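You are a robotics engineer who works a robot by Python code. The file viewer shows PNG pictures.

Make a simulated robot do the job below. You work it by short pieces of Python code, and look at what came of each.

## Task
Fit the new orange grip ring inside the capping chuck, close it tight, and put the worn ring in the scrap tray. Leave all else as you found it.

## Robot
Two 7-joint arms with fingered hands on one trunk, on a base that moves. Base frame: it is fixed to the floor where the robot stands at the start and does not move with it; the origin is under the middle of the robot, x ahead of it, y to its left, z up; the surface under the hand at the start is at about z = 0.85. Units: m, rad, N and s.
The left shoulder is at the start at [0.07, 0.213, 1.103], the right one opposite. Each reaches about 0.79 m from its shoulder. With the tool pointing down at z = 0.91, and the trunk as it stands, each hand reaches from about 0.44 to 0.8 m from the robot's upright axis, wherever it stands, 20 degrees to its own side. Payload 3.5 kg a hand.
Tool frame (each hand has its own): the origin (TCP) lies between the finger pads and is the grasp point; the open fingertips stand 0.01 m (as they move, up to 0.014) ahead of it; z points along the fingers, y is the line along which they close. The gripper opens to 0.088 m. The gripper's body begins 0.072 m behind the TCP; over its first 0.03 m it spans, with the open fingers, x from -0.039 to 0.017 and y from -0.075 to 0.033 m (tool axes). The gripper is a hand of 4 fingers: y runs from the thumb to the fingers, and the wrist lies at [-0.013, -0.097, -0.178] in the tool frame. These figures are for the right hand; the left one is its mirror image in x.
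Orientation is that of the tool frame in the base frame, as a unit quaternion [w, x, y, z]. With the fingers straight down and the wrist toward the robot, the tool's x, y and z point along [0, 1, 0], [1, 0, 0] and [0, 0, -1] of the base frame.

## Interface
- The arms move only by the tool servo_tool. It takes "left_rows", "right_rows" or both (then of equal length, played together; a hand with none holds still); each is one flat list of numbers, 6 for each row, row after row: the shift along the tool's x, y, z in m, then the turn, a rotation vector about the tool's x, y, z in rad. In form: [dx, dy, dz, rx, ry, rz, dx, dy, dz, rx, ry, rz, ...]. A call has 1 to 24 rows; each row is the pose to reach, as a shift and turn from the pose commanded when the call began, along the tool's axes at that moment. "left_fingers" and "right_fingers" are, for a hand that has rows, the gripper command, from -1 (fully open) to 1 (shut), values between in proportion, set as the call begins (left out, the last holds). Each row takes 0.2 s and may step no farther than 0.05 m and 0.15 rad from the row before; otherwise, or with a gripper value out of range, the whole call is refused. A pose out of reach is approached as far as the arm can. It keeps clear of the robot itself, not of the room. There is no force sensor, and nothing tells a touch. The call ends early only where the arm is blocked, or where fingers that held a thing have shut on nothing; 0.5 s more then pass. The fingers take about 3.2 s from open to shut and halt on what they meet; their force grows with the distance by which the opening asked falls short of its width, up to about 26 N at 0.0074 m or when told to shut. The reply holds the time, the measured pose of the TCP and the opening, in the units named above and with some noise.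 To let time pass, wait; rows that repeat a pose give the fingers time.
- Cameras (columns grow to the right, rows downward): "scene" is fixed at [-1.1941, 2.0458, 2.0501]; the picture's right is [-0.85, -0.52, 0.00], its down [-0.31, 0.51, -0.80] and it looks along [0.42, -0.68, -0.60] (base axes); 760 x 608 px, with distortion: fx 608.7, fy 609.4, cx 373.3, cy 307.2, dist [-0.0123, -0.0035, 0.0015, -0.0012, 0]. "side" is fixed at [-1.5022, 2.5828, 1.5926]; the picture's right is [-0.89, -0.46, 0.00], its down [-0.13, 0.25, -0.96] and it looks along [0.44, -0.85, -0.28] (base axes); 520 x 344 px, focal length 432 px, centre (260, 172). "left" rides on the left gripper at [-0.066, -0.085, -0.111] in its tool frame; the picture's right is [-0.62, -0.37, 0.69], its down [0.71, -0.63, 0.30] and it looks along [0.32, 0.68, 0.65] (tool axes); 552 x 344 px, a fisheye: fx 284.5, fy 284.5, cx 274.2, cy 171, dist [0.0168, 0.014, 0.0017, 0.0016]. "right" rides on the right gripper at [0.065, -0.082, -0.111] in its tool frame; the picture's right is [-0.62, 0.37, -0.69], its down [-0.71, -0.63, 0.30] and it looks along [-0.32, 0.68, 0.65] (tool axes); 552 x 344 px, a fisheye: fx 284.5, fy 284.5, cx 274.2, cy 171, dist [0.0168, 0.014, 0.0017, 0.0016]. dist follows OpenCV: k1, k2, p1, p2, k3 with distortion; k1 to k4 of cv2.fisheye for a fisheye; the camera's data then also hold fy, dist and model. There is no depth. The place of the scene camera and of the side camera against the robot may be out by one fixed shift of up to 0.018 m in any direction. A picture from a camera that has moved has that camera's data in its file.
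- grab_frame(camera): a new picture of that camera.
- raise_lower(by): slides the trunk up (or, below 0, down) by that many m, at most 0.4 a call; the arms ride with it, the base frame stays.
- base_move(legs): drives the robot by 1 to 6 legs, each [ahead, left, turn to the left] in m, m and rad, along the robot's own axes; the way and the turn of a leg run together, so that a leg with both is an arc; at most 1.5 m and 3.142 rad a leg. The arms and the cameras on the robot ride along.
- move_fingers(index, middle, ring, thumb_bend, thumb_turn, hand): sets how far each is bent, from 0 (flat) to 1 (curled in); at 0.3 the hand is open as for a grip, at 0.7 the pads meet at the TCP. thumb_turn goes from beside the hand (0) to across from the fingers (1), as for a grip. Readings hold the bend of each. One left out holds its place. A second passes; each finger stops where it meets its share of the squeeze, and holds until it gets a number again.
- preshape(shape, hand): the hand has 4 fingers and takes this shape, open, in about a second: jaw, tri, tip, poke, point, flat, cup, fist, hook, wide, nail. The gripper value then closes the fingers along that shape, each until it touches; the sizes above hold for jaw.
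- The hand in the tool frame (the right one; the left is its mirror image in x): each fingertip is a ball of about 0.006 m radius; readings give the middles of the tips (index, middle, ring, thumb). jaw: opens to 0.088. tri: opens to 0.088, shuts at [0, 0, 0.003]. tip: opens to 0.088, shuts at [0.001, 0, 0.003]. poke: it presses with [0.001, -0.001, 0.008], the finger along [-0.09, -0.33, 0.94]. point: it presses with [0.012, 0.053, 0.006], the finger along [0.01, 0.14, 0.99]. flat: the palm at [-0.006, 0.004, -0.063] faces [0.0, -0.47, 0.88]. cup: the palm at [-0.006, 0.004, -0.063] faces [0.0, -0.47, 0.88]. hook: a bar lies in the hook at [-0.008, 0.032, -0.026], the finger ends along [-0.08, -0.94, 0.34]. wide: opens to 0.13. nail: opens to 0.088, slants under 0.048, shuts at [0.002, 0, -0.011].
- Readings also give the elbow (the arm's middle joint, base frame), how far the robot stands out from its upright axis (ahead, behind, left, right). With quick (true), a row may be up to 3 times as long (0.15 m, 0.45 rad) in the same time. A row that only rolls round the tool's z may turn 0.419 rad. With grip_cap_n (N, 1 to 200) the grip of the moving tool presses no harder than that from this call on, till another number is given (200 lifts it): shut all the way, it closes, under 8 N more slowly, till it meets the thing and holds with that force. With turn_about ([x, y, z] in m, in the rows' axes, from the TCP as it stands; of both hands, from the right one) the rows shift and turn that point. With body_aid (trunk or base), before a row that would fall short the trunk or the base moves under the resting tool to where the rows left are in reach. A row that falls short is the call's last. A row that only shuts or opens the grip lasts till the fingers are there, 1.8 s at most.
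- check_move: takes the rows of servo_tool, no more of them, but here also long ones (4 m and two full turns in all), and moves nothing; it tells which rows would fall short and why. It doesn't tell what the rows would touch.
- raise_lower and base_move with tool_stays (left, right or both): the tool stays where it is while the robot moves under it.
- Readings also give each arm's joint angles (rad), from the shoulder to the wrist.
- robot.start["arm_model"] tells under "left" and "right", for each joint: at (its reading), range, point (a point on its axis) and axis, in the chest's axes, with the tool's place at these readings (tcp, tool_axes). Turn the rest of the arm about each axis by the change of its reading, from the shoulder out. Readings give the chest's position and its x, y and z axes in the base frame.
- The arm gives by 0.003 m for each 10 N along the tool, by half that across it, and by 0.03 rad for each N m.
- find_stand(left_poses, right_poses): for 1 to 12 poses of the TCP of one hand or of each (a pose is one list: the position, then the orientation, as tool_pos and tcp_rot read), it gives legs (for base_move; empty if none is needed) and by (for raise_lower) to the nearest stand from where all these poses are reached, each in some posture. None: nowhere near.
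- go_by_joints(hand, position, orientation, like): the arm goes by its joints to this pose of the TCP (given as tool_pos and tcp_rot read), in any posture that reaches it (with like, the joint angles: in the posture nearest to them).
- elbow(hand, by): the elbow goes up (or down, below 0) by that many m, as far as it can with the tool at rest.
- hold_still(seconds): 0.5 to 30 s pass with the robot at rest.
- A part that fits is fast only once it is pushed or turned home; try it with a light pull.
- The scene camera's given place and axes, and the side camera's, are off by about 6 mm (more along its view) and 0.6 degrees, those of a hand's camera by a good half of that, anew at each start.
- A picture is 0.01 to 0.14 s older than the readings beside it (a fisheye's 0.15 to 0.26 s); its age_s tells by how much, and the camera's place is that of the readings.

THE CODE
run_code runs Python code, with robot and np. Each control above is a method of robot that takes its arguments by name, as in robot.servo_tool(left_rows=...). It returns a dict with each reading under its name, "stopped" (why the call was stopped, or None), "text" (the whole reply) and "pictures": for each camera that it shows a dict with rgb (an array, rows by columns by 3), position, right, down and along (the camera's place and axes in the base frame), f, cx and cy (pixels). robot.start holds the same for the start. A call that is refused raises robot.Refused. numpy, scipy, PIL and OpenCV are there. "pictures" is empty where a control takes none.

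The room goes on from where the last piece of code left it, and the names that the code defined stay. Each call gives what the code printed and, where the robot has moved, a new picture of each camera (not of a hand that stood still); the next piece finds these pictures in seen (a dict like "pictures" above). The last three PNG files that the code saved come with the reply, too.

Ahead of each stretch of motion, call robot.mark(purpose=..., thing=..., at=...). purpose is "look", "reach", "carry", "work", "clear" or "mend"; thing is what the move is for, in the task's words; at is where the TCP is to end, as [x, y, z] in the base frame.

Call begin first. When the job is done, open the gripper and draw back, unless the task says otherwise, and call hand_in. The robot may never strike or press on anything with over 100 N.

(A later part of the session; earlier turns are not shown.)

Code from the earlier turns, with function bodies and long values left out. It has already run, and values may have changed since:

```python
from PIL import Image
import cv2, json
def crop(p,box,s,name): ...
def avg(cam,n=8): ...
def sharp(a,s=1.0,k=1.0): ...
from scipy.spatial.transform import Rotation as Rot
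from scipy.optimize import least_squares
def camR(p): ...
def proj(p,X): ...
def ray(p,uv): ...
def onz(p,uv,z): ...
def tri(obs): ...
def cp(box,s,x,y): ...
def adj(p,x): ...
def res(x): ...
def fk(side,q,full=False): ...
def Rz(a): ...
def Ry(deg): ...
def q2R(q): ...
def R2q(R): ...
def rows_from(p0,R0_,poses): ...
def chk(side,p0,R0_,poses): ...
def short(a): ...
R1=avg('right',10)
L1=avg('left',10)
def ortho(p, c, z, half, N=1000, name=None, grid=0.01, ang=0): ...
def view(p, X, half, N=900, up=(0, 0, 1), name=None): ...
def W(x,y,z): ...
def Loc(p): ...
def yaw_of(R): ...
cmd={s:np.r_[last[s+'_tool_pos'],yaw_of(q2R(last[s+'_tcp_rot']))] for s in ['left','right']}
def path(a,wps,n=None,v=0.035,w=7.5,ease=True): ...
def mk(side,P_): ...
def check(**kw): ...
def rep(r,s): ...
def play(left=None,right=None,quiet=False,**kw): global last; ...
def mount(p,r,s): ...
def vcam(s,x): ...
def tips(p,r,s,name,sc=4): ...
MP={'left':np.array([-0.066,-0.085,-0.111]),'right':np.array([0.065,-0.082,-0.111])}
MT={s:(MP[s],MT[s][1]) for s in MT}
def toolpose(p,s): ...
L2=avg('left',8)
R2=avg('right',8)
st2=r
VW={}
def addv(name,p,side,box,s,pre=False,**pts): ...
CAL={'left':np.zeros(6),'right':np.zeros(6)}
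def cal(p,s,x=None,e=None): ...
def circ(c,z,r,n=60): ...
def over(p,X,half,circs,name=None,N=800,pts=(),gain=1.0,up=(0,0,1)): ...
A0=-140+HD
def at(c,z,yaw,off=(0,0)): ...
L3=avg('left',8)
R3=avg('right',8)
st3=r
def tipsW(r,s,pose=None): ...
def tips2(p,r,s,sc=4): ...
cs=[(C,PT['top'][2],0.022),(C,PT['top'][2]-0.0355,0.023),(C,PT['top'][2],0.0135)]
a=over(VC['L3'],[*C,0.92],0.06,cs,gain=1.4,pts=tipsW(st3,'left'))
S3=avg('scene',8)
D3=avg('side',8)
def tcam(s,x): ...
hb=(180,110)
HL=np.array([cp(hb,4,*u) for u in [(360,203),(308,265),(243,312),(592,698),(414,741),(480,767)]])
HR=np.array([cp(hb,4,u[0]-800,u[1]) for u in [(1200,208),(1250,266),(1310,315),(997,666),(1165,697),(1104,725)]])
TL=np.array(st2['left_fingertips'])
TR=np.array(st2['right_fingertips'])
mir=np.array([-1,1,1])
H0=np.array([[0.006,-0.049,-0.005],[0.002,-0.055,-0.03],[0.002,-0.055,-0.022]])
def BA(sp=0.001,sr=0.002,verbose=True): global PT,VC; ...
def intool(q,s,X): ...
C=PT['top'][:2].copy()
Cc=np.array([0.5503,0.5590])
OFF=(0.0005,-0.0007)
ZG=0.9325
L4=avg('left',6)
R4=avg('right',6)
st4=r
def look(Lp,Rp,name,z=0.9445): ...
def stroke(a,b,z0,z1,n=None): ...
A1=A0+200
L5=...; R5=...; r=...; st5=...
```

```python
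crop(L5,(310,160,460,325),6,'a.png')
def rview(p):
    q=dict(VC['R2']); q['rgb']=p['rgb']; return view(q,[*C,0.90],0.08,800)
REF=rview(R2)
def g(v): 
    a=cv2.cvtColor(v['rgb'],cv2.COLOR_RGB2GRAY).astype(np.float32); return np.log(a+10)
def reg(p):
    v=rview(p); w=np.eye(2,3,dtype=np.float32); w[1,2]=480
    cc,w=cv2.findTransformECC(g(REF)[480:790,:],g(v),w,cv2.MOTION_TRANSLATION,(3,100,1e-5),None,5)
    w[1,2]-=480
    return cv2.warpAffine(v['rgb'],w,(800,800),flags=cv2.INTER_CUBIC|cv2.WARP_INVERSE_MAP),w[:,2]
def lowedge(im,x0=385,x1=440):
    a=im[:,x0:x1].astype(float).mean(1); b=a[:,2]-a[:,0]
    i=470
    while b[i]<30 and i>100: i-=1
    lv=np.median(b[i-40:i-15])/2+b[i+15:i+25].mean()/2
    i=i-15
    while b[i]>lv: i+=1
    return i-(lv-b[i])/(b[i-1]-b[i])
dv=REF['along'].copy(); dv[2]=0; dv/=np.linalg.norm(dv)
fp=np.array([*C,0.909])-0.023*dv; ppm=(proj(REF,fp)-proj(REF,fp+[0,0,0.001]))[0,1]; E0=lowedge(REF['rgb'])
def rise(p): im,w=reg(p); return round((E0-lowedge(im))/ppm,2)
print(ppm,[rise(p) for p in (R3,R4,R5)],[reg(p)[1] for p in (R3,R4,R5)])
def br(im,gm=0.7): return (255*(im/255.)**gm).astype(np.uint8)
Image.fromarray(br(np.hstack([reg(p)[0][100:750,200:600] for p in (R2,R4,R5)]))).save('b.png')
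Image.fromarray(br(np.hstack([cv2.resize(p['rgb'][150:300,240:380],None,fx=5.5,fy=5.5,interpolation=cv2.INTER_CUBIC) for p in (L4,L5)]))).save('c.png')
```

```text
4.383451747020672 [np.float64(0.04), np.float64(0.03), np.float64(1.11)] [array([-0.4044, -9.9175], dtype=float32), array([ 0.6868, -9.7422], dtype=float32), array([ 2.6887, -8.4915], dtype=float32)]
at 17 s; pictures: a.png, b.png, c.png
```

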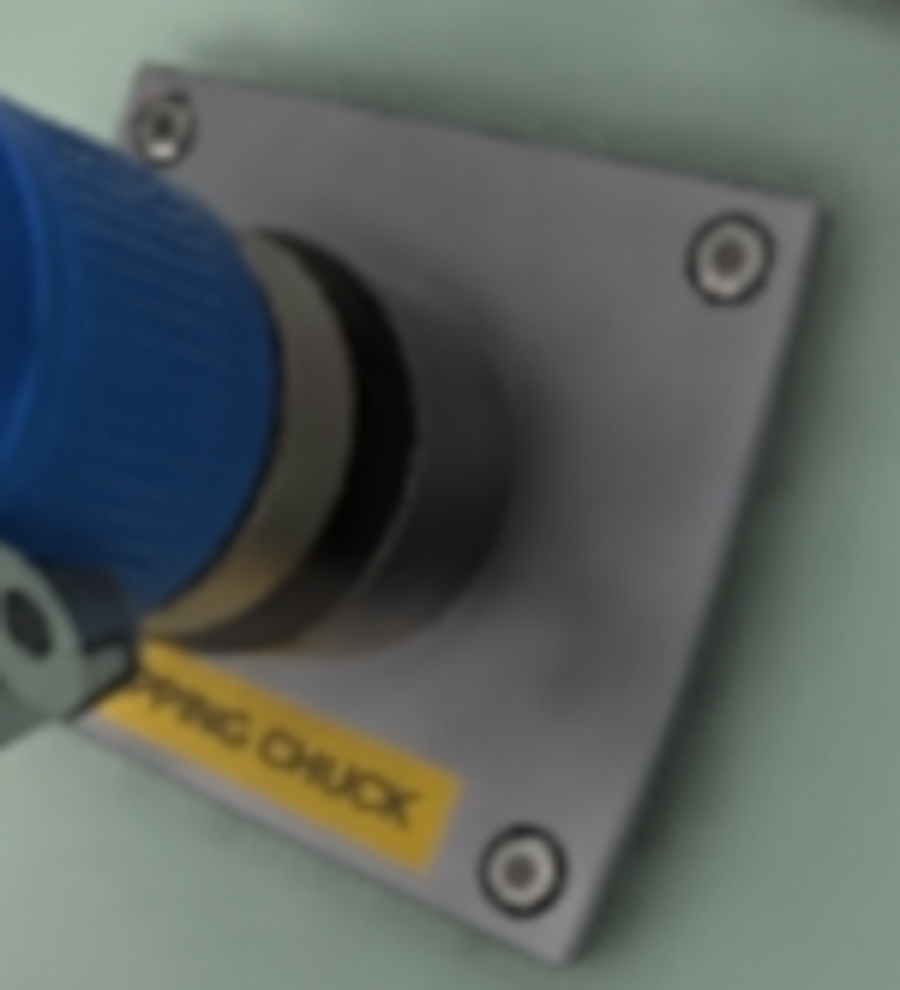

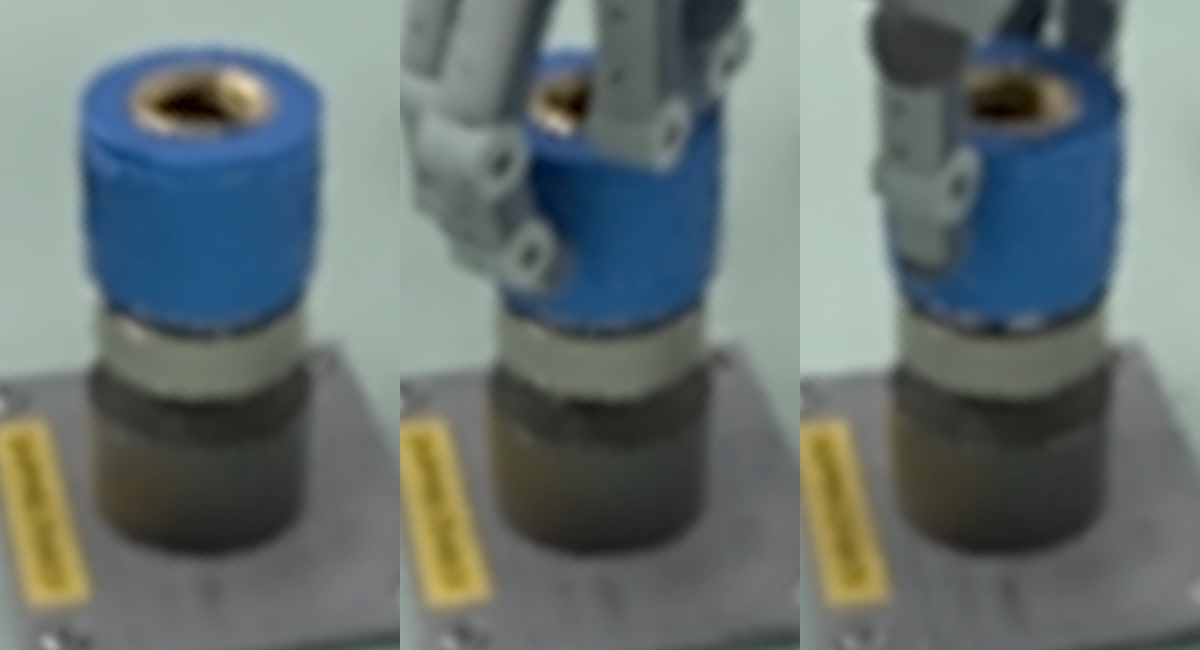

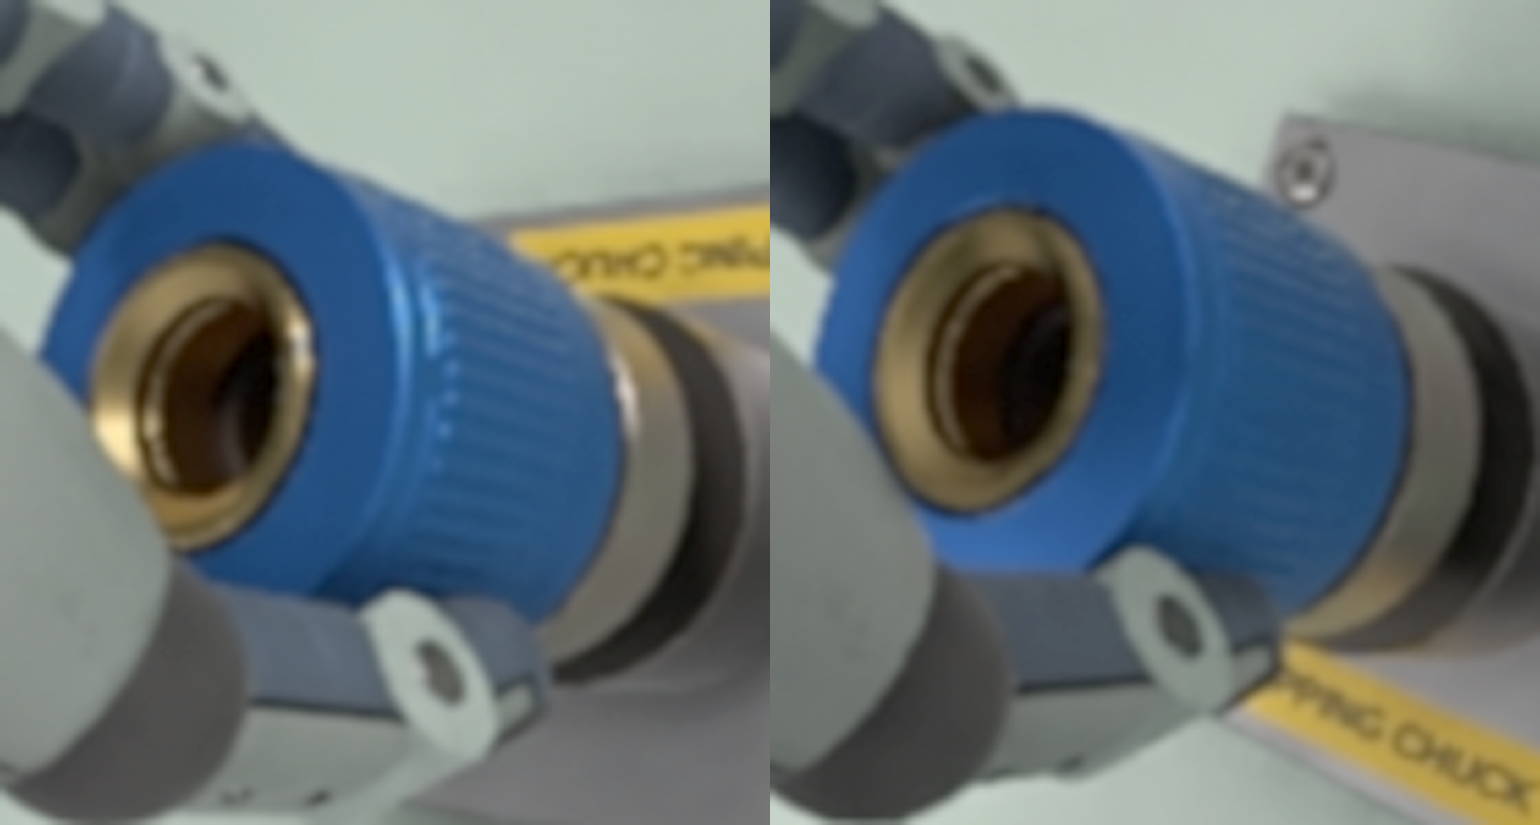

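```python
addv('L5',L5,'left',(310,160),6,sFL=(161,128),sFR=(730,259),sNR=(522,871),lab1=(427,876),lab2=(462,777))
addv('L5',L5,'left',(240,150),5.5,top=(990-770,360))
addv('L4',L4,'left',(240,150),5.5,top=(202,397))
from scipy.ndimage import map_coordinates
def screw(p,q,X):
    G=cv2.cvtColor(p['rgb'],cv2.COLOR_RGB2GRAY).astype(float); G=np.log(G+5)
    def sc(d):
        v=[map_coordinates(G,proj(q,circ(X[:2]+d,X[2],r,36))[:,::-1].T,order=1).mean() for r in (0.0035,0.005,0.0068)]
        return v[1]-0.3*v[0]-0.7*v[2]
    gs=np.arange(-0.004,0.00401,0.0005); b=min(((sc(np.array([a,c])),a,c) for a in gs for c in gs))
    gs=np.arange(-0.0004,0.00041,0.0001); b=min(((sc(np.array([b[1]+a,b[2]+c])),b[1]+a,b[2]+c) for a in gs for c in gs))
    return proj(q,X+[b[1],b[2],0])[0],b
for k in ['sNL','sFL']:
    uv,b=screw(L4,cal(L4,'left'),PT[k]); VW['L4']['obs'][k]=uv; print(k,uv,b,screw(L3,cal(L3,'left'),PT[k])[0],VW['L3']['obs'][k])
BA()
for k,s_ in [('L3',st3),('L4',st4),('L5',st5)]:
    t=tcam('left',CAL['left']); R=camR(VC[k]).T@camR(t); p=VC[k]['position']-R@t['position']
    print(k,'axis in tool',intool(VC[k],'left',PT['top']-[0,0,0.015]),'tool',p,toolpose(VW[k]['p'],'left')[0],s_['left_tool_pos'])
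print(at(Cc,ZG,A0,OFF),cmd['left'])
```

```text
sNL [416.655 189.92 ] (np.float64(-0.38225564495199293), np.float64(-0.0005), np.float64(0.0011)) [415.6424 189.2954] [415.6667 189.1667]
sFL [412.6365 296.4813] (np.float64(-0.37788191221401846), np.float64(-0.0006000000000000001), np.float64(0.0011)) [412.0096 295.8254] [411.6667 295.8333]
cost 211.41990450150735 90
cal {'left': array([0.0097, 0.0029, 0.0056, 0.0055, 0.0046, 0.0027]), 'right': array([-0.0037, -0.0013,  0.0016,  0.0009, -0.0076, -0.0029])} 
sd [0.0026 0.0023 0.0025 0.0007 0.0008 0.002  0.0024 0.0026 0.0024 0.0008 0.0008 0.002 ] pre [0.0023 0.0008 0.0024] tip [ 0.0003 -0.0013  0.0046] 
 [-1.  -2.1 -1.4 -0.2  1.7  1.2  0.1 -0.2  0.2  0.1  0.1  0.2  1.4  1.4 -0.6 -0.1 -1.3 -0.1  0.1  0.2  0.1 -0.1  0.1 -0.2]
lab1 [0.5158 0.5212 0.853 ] [0.0006 0.0005 0.0021]
lab2 [0.5277 0.524  0.853 ] [0.0005 0.0005 0.0021]
lab3 [0.5163 0.5837 0.8531] [0.0006 0.0005 0.0021]
lab4 [0.5045 0.5814 0.8531] [0.0006 0.0005 0.0021]
ring [0.6426 0.2312 0.8581] [0.0012 0.001  0.0027]
sFL [0.5776 0.6059 0.8536] [0.0006 0.0006 0.0021]
sFR [0.5936 0.526  0.8535] [0.0006 0.0005 0.0021]
sNL [0.5074 0.5929 0.8535] [0.0006 0.0006 0.0021]
sNR [0.523  0.5118 0.8534] [0.0005 0.0005 0.0021]
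top [0.55   0.5591 0.9454] [0.0005 0.0005 0.002 ]
{'L2': [-1.1, -0.4, 3.1, 0.1, -0.0, 0.1], 'R2': [0.7, -1.0, -0.9, -0.4, 0.0, -0.1], 'R1': [1.6, -0.3, 2.2, -0.2, 2.0, 1.2], 'L0': [-0.9, -0.1, 3.1, 0.3, 0.3, -0.6], 'R0': [-0.2, -0.5, -0.3, 0.3, -0.1, 0.1], 'L3': [-0.1, -0.1, 2.0, 0.4, -0.6, -1.5], 'L5': [-3.3, 3.8, -9.7, -0.7, -1.0, 0.3], 'L4': [-0.0, 0.9, 1.2, 0.1, -0.6, 0.5]}
L3 axis in tool [ 0.0009 -0.0029  0.0036] tool [0.5475 0.5574 0.9341] [0.5468 0.5581 0.9355] [0.5483, 0.5581, 0.9363]
L4 axis in tool [ 0.0009 -0.0033  0.0051] tool [0.5473 0.5572 0.9355] [0.5472 0.5578 0.935 ] [0.5492, 0.556, 0.9337]
L5 axis in tool [-0.0024 -0.0013  0.0057] tool [0.5483 0.5611 0.9361] [0.5484 0.5622 0.936 ] [0.5485, 0.5613, 0.9353]
[   0.5495    0.5588    0.9325 -129.1138] [ 0.551   0.5595  0.934  70.8862]
at 17 s; pictures: none, as the robot has not moved
```

```python
L5b=avg('left',6); R5b=avg('right',6)
print(L5['position'],L5b['position'],seen['left']['position'],L5b['age_s'],L5['along'],L5b['along'])
for k in ['sNR','sFR','sFL']:
    print(k,[screw(p,cal(L5,'left'),PT[k])[0] for p in (L5,seen['left'],L5b)],VW['L5']['obs'][k],proj(VC['L5'],PT[k]))
print(reg(R5b)[1],rise(R5b))
for vn,q in VC.items():
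    print(vn,{k:np.round(proj(q,PT[k])[0]-uv,1).tolist() for k,uv in VW[vn]['obs'].items()})
```

```text
[0.5827 0.4596 1.0465] [0.5827 0.4596 1.0465] [0.5827 0.4596 1.0465] 0.166 [-0.0813  0.7558 -0.6498] [-0.0813  0.7558 -0.6498]
sNR [array([396.3378, 304.7331]), array([396.3378, 304.7331]), array([396.3378, 304.7331])] [396.5    304.6667] [[395.9457 304.9247]]
sFR [array([431.086 , 202.8766]), array([431.086 , 202.8766]), array([431.086 , 202.8766])] [431.1667 202.6667] [[431.4996 202.9489]]
sFL [array([336.879 , 181.2444]), array([336.879 , 181.2444]), array([336.879 , 181.2444])] [336.3333 180.8333] [[337.607  180.1129]]
[  6.6185 -15.0081] 1.22
L2 {'sNR': [-0.6, -0.0], 'sNL': [0.4, 0.1], 'sFL': [0.6, 0.2], 'lab1': [-0.5, -0.0], 'lab2': [-0.1, -0.1], 'lab3': [0.1, -0.1], 'lab4': [-0.1, 0.3], 'top': [0.2, -0.2]}
R2 {'lab1': [-0.2, 0.3], 'lab2': [0.0, 0.0], 'lab3': [-0.3, 0.3], 'lab4': [-0.5, 0.2], 'sNR': [0.2, -0.0], 'sNL': [0.5, -0.2], 'sFR': [0.8, -0.7], 'top': [-0.3, 0.1], 'ring': [-0.2, 0.0]}
R1 {'sFL': [0.0, 0.2], 'sFR': [0.1, -0.3], 'sNR': [0.5, 0.1], 'lab1': [0.2, 0.3], 'lab2': [0.4, -0.4], 'lab3': [-0.1, -0.7], 'lab4': [-0.7, 0.7], 'top': [-0.4, -0.2]}
L0 {'lab1': [0.2, 0.0], 'lab2': [0.0, -0.2], 'lab3': [0.3, 0.3], 'lab4': [-0.1, -0.0], 'ring': [-0.4, 0.1]}
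R0 {'ring': [0.0, -0.0]}
L3 {'sNL': [-0.2, -0.1], 'sFL': [0.3, -0.2], 'lab4': [0.0, 0.5], 'lab3': [-0.2, -0.0]}
L5 {'sFL': [1.3, -0.7], 'sFR': [0.3, 0.3], 'sNR': [-0.6, 0.3], 'lab1': [-0.6, -0.1], 'lab2': [-0.3, 0.2], 'top': [0.0, -0.1]}
L4 {'top': [-0.2, 0.1], 'sNL': [-0.1, 0.2], 'sFL': [0.3, -0.3]}
at 17 s; pictures: none, as the robot has not moved
```

```python
C=PT['top'][:2].copy(); Cc=np.array([0.5515,0.5591]); OFF=(0,0)
def grip(s,gv,**kw):
    r=play(**{s:np.array([cmd[s]]),s+'_fingers':gv},**kw); print('   tips',r[s+'_fingertips'],r[s+'_bend']); return r
def windback(a1,z,gv=-0.42):
    a0=cmd['left'][3]; sg=np.sign(a1-a0)
    n=int(np.ceil((abs(a1-a0)-16)/19))
    ys=np.r_[np.linspace(a0+8*sg,a1-8*sg,n+1),a1]
    P_=np.array([cmd['left']]+[at(Cc,z,y) for y in ys])
    ck=check(left=P_); assert ck==['every row is in reach'],ck
    return play(left=P_,left_fingers=gv)
def unscrew(z):
    windback(A0,z); grip('left',1.0)
    P_=stroke(A0,A1,z,z+0.0011); P_[-4:,2]+=np.array([0.25,0.5,0.75,1])*0.0025
    ck=check(left=P_); assert ck==['every row is in reach'],ck
    r=play(left=P_); print('   tips',r['left_fingertips'])
    Lp=avg('left',4); Rp=avg('right',4); print('rise',rise(Rp))
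    Image.fromarray(br(np.hstack([reg(Rp)[0][50:750,150:650],cv2.resize(Lp['rgb'][150:290,240:380],None,fx=5,fy=5,interpolation=cv2.INTER_CUBIC)]))).save('a.png')
    return Lp,Rp
robot.mark(purpose='work',thing='blue cap of the capping chuck',at=[0.550,0.559,0.938])
L6,R6=unscrew(ZG+0.0011)
```

```text
left t 21.5 pos [0.5506 0.5582 0.935 ] err mm [-0.9 -0.9  1.4] rot err(world) deg [-0.32  0.12 -0.04] yaw -129.1 open 0.0626 stopped None
left t 23.6 pos [0.5505 0.5584 0.9348] err mm [-1.  -0.7  1.2] rot err(world) deg [-0.07  0.15  0.21] yaw -129.1 open 0.0348 stopped None
   tips [[-0.007, 0.0242, 0.003], [0.0081, 0.0237, 0.0026], [0.0212, -0.0057, -0.0501], [-0.0004, -0.0274, 0.0017]] [0.54, 0.54, 0.98, 0.55, 1.0]
left t 28.8 pos [0.552  0.559  0.9387] err mm [ 0.5 -0.1  1.5] rot err(world) deg [ 0.45 -0.08  0.23] yaw 70.9 open 0.0318 stopped None
   tips [[-0.0075, 0.0235, 0.0042], [0.007, 0.0243, 0.0046], [0.0207, -0.0029, -0.0548], [0.0001, -0.0267, 0.0024]]
rise 2.1
at 29 s; pictures: scene, left, side, a.png
```

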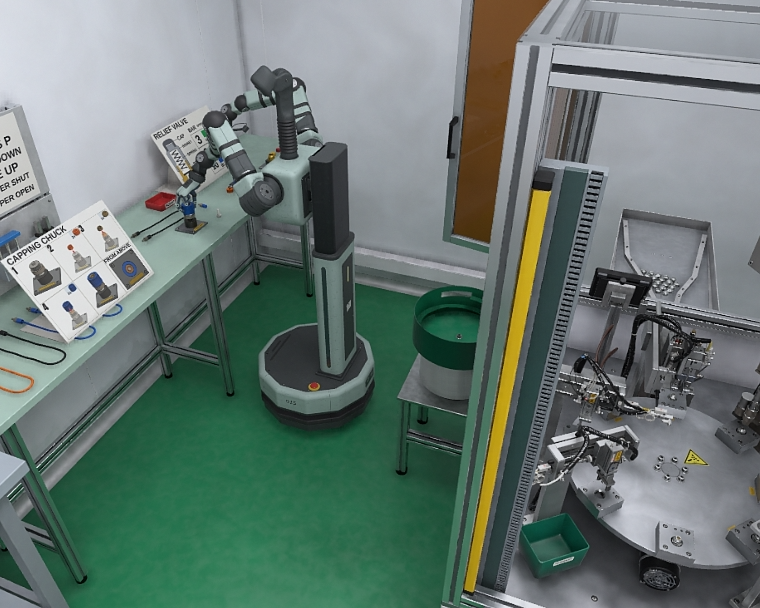

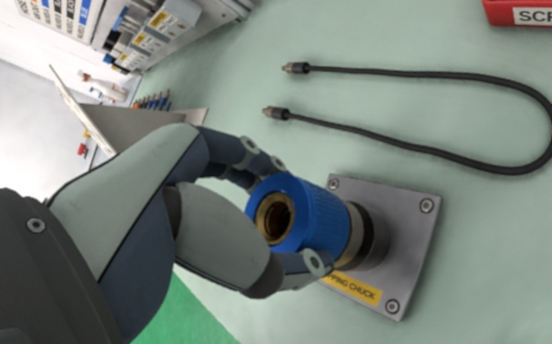

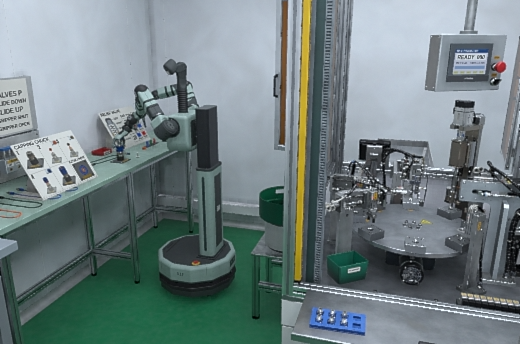

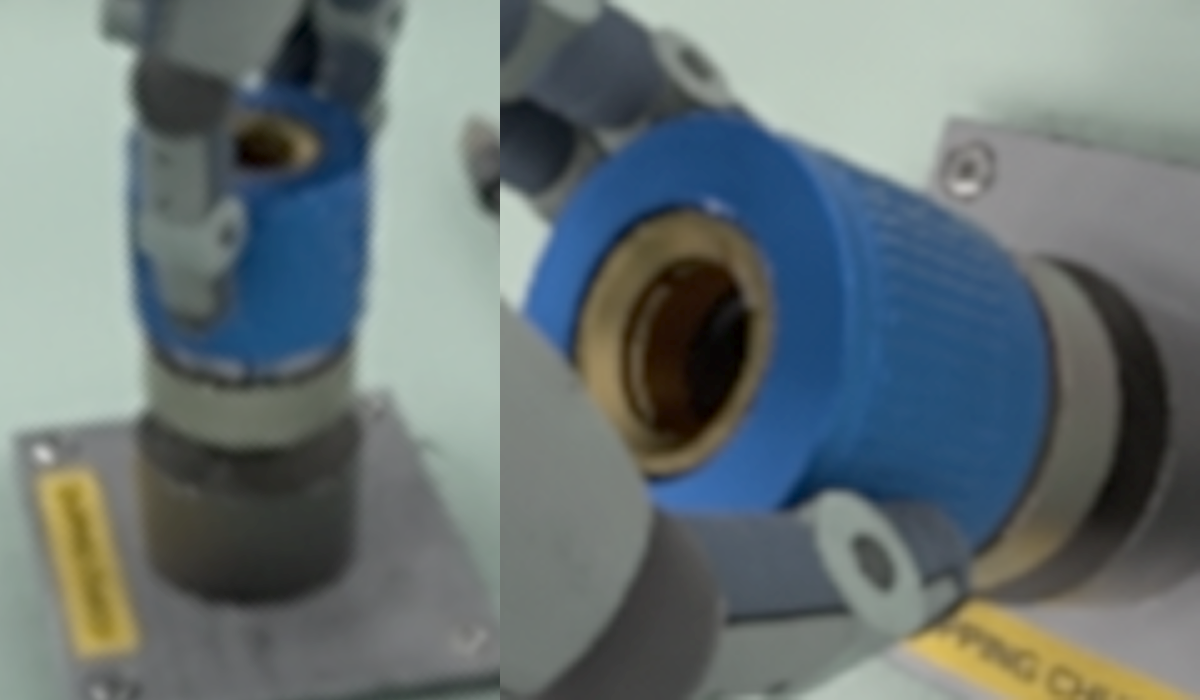

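```python
print(rise(avg('right',4)))
robot.mark(purpose='work',thing='blue cap of the capping chuck',at=[0.550,0.559,0.939])
L7,R7=unscrew(ZG+0.0022)
```

```text
2.1
left t 32.9 pos [0.552  0.5591 0.9361] err mm [0.5 0.  1.4] rot err(world) deg [-0.15 -0.07 -0.04] yaw -129.1 open 0.063 stopped None
left t 34.8 pos [0.5518 0.5596 0.9356] err mm [0.3 0.5 0.9] rot err(world) deg [-0.15 -0.07  0.11] yaw -129.1 open 0.0338 stopped None
   tips [[-0.008, 0.0254, 0.0026], [0.0093, 0.0241, 0.0035], [0.0211, -0.0058, -0.0511], [-0.0009, -0.027, 0.0027]] [0.53, 0.54, 0.99, 0.55, 1.0]
left t 40.0 pos [0.5506 0.5586 0.9375] err mm [-0.9 -0.5 -0.8] rot err(world) deg [ 0.    0.   -0.23] yaw 70.9 open 0.0327 stopped None
   tips [[-0.0063, 0.0256, 0.004], [0.0079, 0.0244, 0.0036], [0.0215, -0.0033, -0.0551], [0.0002, -0.0259, 0.0016]]
rise 3.33
at 40 s; pictures: scene, side, a.png
```

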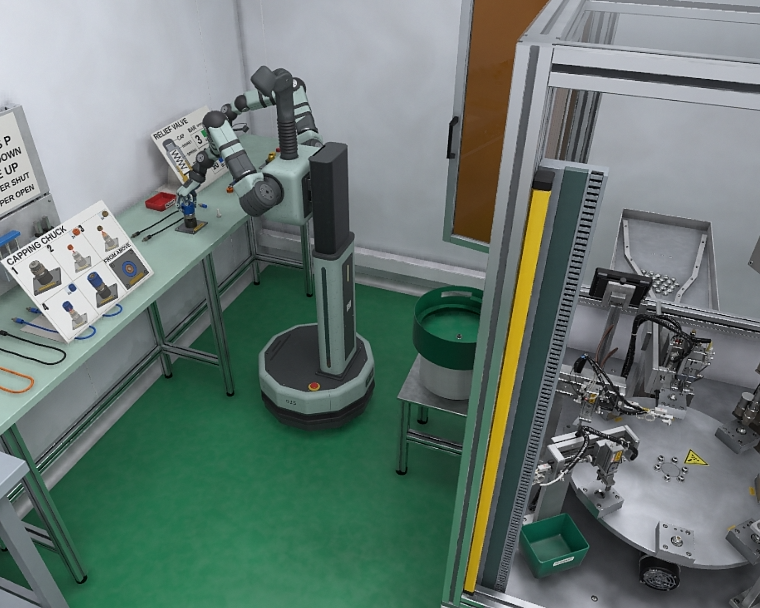

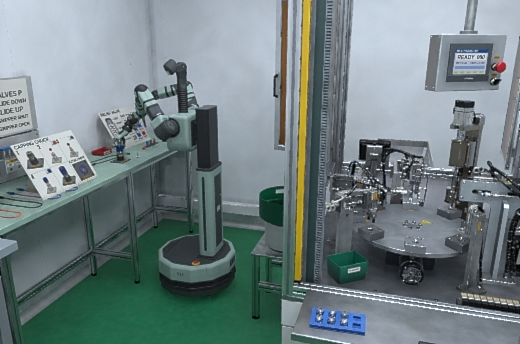

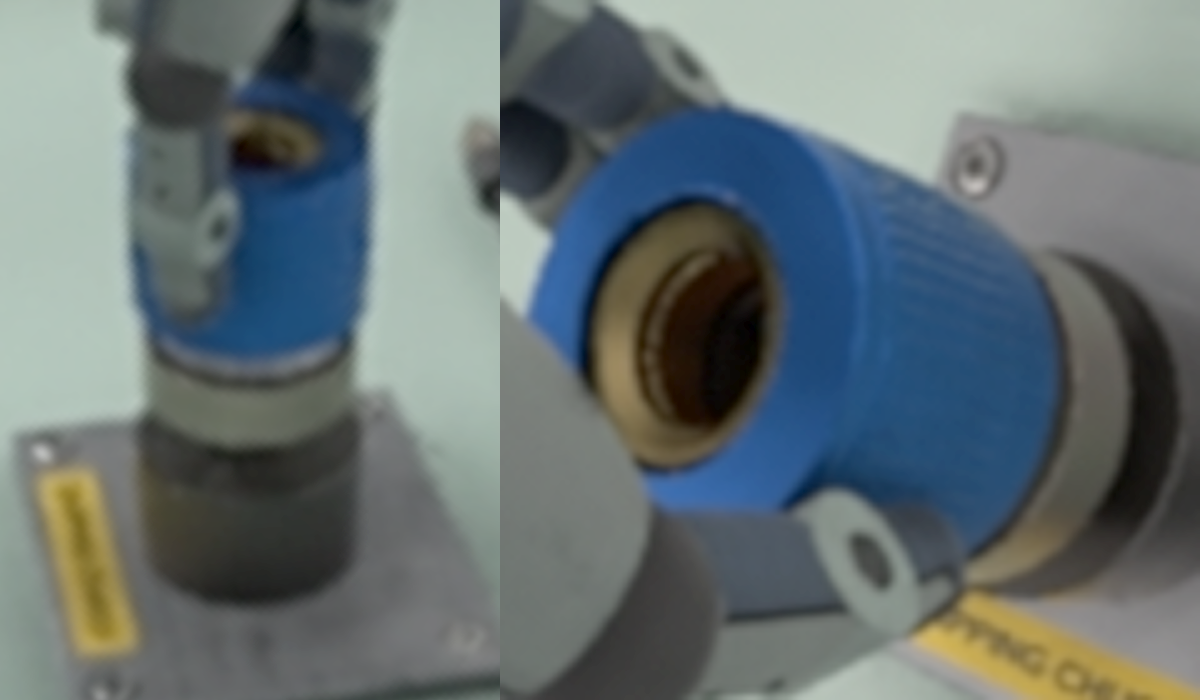

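```python
robot.mark(purpose='work',thing='blue cap of the capping chuck',at=[0.550,0.559,0.940])
L8,R8=unscrew(ZG+0.0033)
```

```text
left t 44.1 pos [0.5512 0.5574 0.9377] err mm [-0.3 -1.7  1.9] rot err(world) deg [-0.15 -0.07 -0.04] yaw -129.1 open 0.0623 stopped None
left t 46.0 pos [0.5513 0.557  0.9374] err mm [-0.2 -2.1  1.6] rot err(world) deg [-0.15 -0.07 -0.04] yaw -129.1 open 0.0342 stopped None
   tips [[-0.0081, 0.024, 0.0026], [0.0071, 0.023, 0.0025], [0.0213, -0.0062, -0.0499], [-0.0002, -0.028, 0.0032]] [0.54, 0.55, 0.98, 0.55, 1.0]
left t 51.2 pos [0.5498 0.5611 0.9394] err mm [-1.7  2.   0. ] rot err(world) deg [ 0.28  0.3  -0.11] yaw 70.9 open 0.0313 stopped None
   tips [[-0.0069, 0.0238, 0.0035], [0.008, 0.0233, 0.0027], [0.0217, -0.003, -0.0546], [-0.0007, -0.0263, 0.0017]]
rise 3.96
at 51 s; pictures: scene, side, a.png
```

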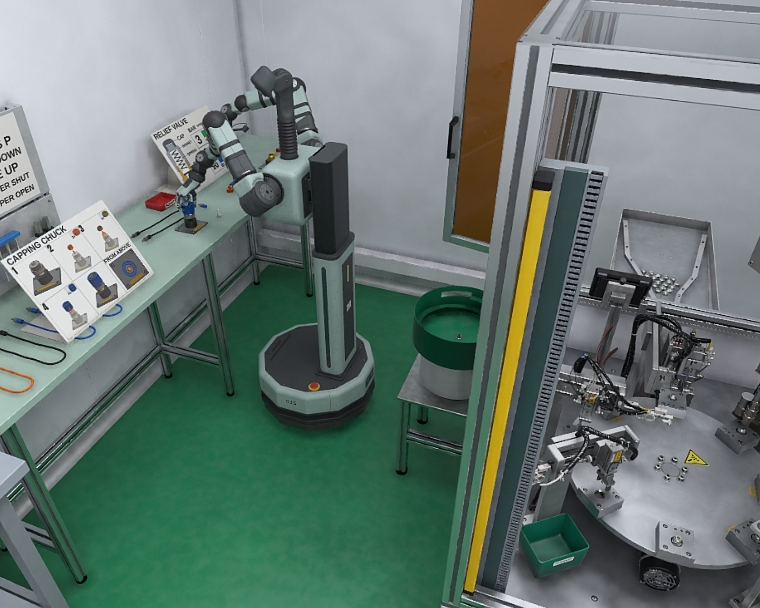

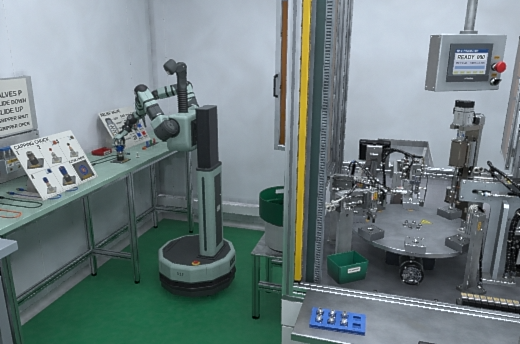

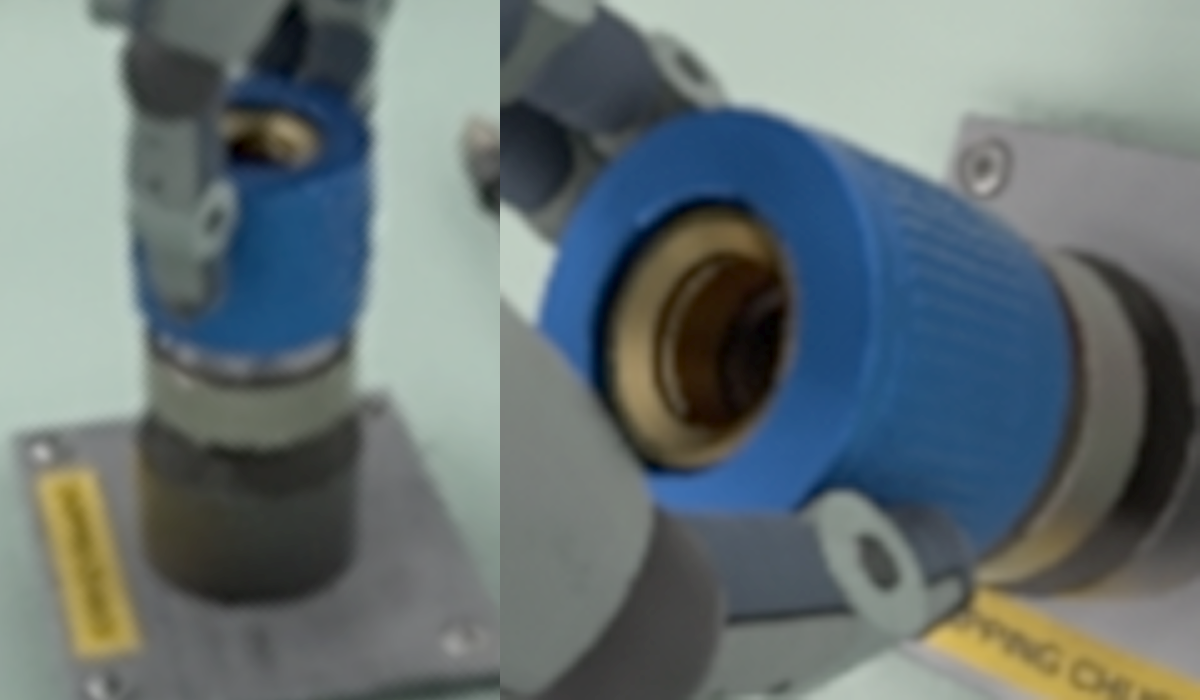

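```python
def rise2(p):
    im,w=reg(p)
    return np.round([(lowedge(REF['rgb'],a,a+20)-lowedge(im,a,a+20))/ppm for a in range(330,470,20)],1)
R8b=avg('right',6)
for p in (R5,R6,R7,R8,R8b): x=rise2(p); print(x,x.mean())
Image.fromarray(br(np.hstack([reg(p)[0][100:550,250:550] for p in (R2,R5,R6,R7,R8b)]))).save('a.png')
```

```text
[-0.   1.2  1.3  1.1  1.4  1.3  0.9] 1.0285714285714287
[-0.6  1.   2.3  2.   2.   2.6  2.6] 1.6999999999999997
[0.9 2.6 3.2 3.1 3.4 3.7 3.5] 2.9142857142857146
[2.1 3.7 4.  3.9 3.9 4.2 4.2] 3.7142857142857144
[2.1 3.7 4.1 4.  3.9 4.2 4.2] 3.742857142857143
at 51 s; pictures: a.png
```

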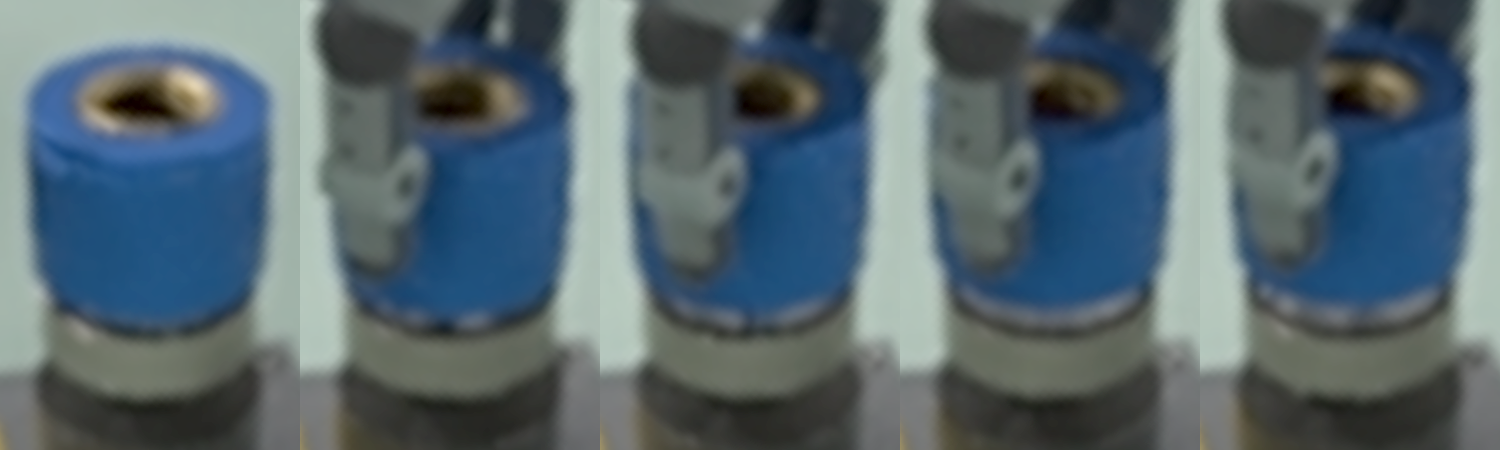

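```python
robot.mark(purpose='work',thing='blue cap of the capping chuck',at=[0.550,0.559,0.941])
L9,R9=unscrew(ZG+0.0043); print(rise2(R9))
```

```text
left t 55.3 pos [0.5515 0.5588 0.9389] err mm [ 0.  -0.3  2.1] rot err(world) deg [-0.36  0.01 -0.15] yaw -129.1 open 0.0624 stopped None
left t 57.4 pos [0.5511 0.5591 0.9388] err mm [-0.4  0.   2. ] rot err(world) deg [-0.15 -0.07  0.11] yaw -129.1 open 0.0348 stopped None
   tips [[-0.0076, 0.0237, 0.0033], [0.0078, 0.0235, 0.0023], [0.0207, -0.0059, -0.0521], [0.0003, -0.0274, 0.0035]] [0.54, 0.54, 0.99, 0.55, 1.0]
left t 62.7 pos [0.5529 0.5617 0.9394] err mm [ 1.4  2.6 -1. ] rot err(world) deg [0.26 0.19 0.23] yaw 70.9 open 0.0314 stopped None
   tips [[-0.0073, 0.0235, 0.0038], [0.0083, 0.0239, 0.0039], [0.0212, -0.0037, -0.0564], [-0.0014, -0.0274, 0.0027]]
rise 4.9
[2.9 3.  4.5 4.9 5.  5.  5. ]
at 63 s; pictures: scene, side, a.png
```

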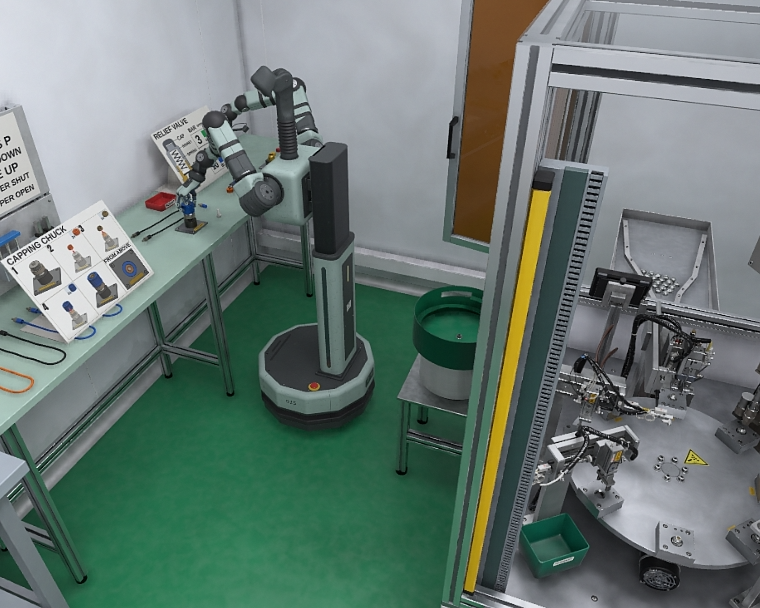

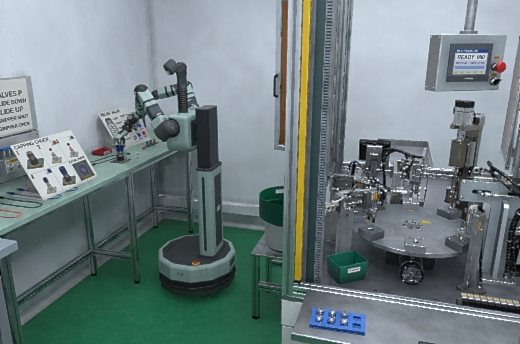

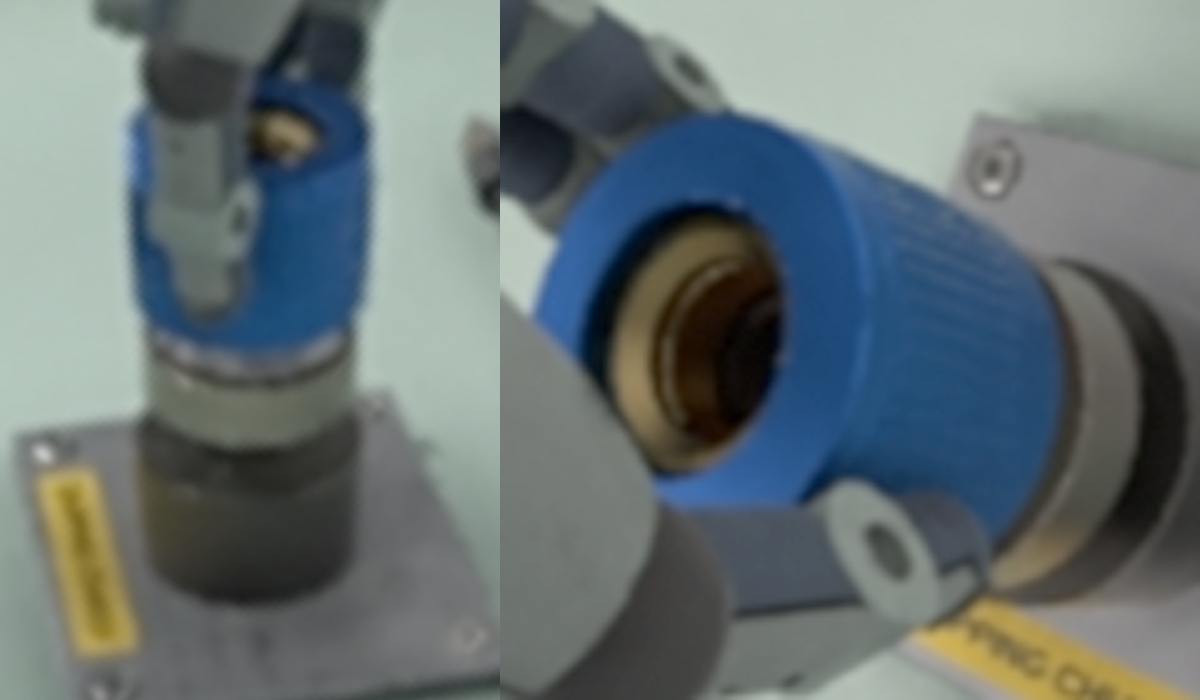

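```python
def unscrew(z,pull=0.0025):
    windback(A0,z); Rp=avg('right',4); print('free-standing rise',rise(Rp),rise2(Rp)); grip('left',1.0)
    P_=stroke(A0,A1,z,z+0.0011); P_[-6:,2]+=np.array([0.25,0.5,0.75,1,1,1])*pull
    ck=check(left=P_); assert ck==['every row is in reach'],ck
    r=play(left=P_); print('   tips',r['left_fingertips'])
    Lp=avg('left',4); Rp=avg('right',4); print('rise',rise(Rp),rise2(Rp))
    Image.fromarray(br(np.hstack([reg(Rp)[0][50:750,150:650],cv2.resize(Lp['rgb'][150:290,240:380],None,fx=5,fy=5,interpolation=cv2.INTER_CUBIC)]))).save('a.png')
    return Lp,Rp
robot.mark(purpose='work',thing='blue cap of the capping chuck',at=[0.550,0.559,0.942])
L10,R10=unscrew(ZG+0.0052,0.003)
```

```text
left t 66.8 pos [0.5511 0.5572 0.9386] err mm [-0.4 -1.9  0.9] rot err(world) deg [-0.25 -0.03 -0.4 ] yaw -129.1 open 0.0611 stopped None
free-standing rise 4.74 [3.3 4.3 4.6 4.8 4.7 4.7 4.8]
left t 68.7 pos [0.551  0.5574 0.9382] err mm [-0.5 -1.7  0.5] rot err(world) deg [-0.18 -0.18 -0.15] yaw -129.1 open 0.0349 stopped None
   tips [[-0.0079, 0.024, 0.003], [0.0082, 0.024, 0.0023], [0.021, -0.0052, -0.0505], [0.0004, -0.0281, 0.003]] [0.53, 0.54, 0.99, 0.55, 1.0]
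left t 73.9 pos [0.5528 0.5603 0.9419] err mm [1.3 1.2 0.1] rot err(world) deg [ 0.04  0.23 -0.11] yaw 70.9 open 0.0314 stopped None
   tips [[-0.0072, 0.0249, 0.0041], [0.0057, 0.025, 0.0041], [0.0201, -0.0036, -0.0551], [0.0009, -0.0266, 0.0023]]
rise 6.04 [3.6 5.  6.  6.  6.  6.1 6. ]
at 74 s; pictures: scene, side, a.png
```

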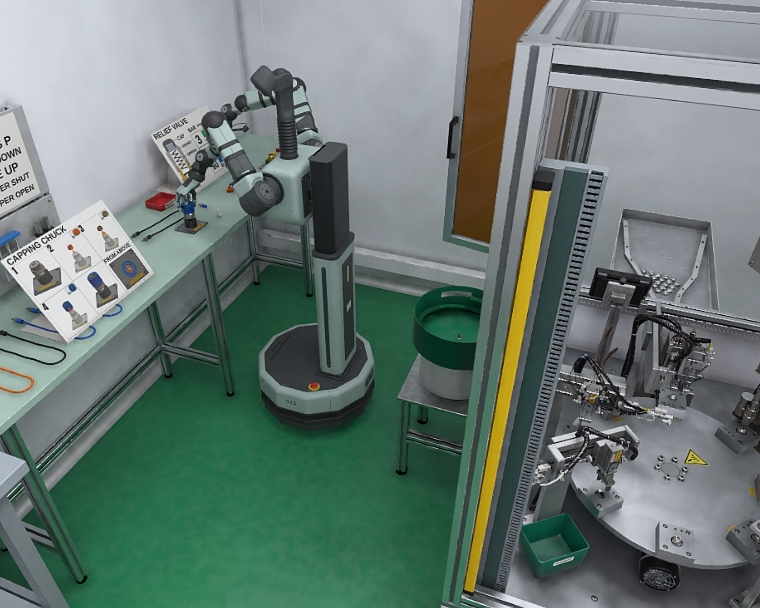

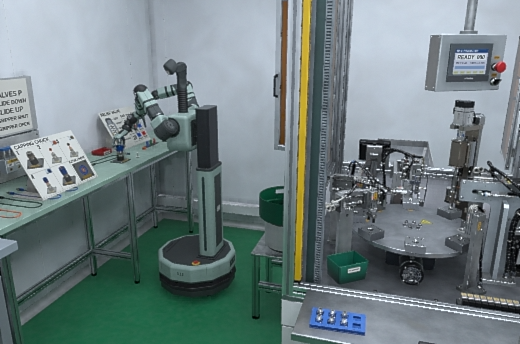

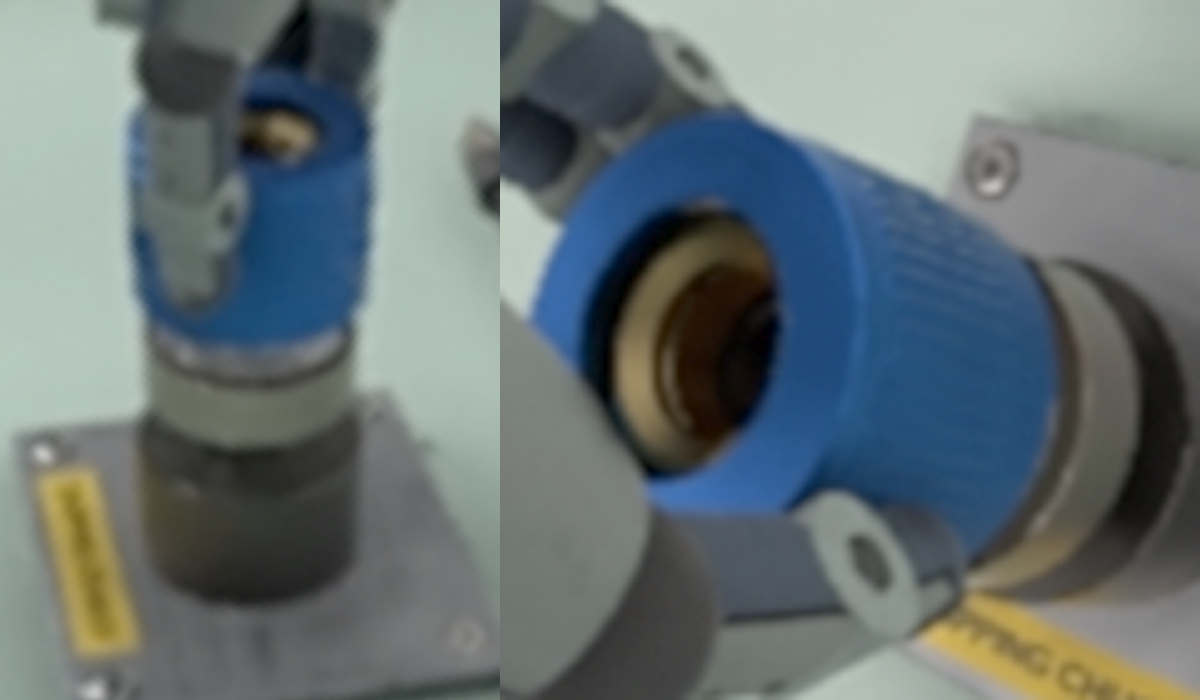

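```python
robot.mark(purpose='work',thing='blue cap of the capping chuck',at=[0.550,0.559,0.943])
L11,R11=unscrew(ZG+0.0062,0.003)
```

```text
left t 77.9 pos [0.5521 0.5573 0.9403] err mm [ 0.6 -1.8  1.6] rot err(world) deg [-0.29 -0.14 -0.15] yaw -129.1 open 0.0613 stopped None
free-standing rise 5.81 [23.6  4.9  5.6  6.   5.8  5.7  5.9]
left t 79.8 pos [0.5523 0.5571 0.9399] err mm [ 0.8 -2.   1.2] rot err(world) deg [-0.25 -0.03 -0.04] yaw -129.1 open 0.0359 stopped None
   tips [[-0.0082, 0.0253, 0.0023], [0.0079, 0.024, 0.003], [0.0209, -0.0058, -0.0516], [-0.0002, -0.0273, 0.0028]] [0.53, 0.54, 0.99, 0.55, 1.0]
left t 85.1 pos [0.5499 0.5604 0.9416] err mm [-1.6  1.3 -1.2] rot err(world) deg [0.13 0.09 0.11] yaw 70.9 open 0.0332 stopped None
   tips [[-0.0076, 0.0247, 0.0028], [0.0079, 0.024, 0.003], [0.0216, -0.004, -0.0548], [0.0005, -0.0264, 0.0014]]
rise 6.75 [4.5 6.  6.7 6.6 6.8 7.  6.8]
at 85 s; pictures: scene, side, a.png
```

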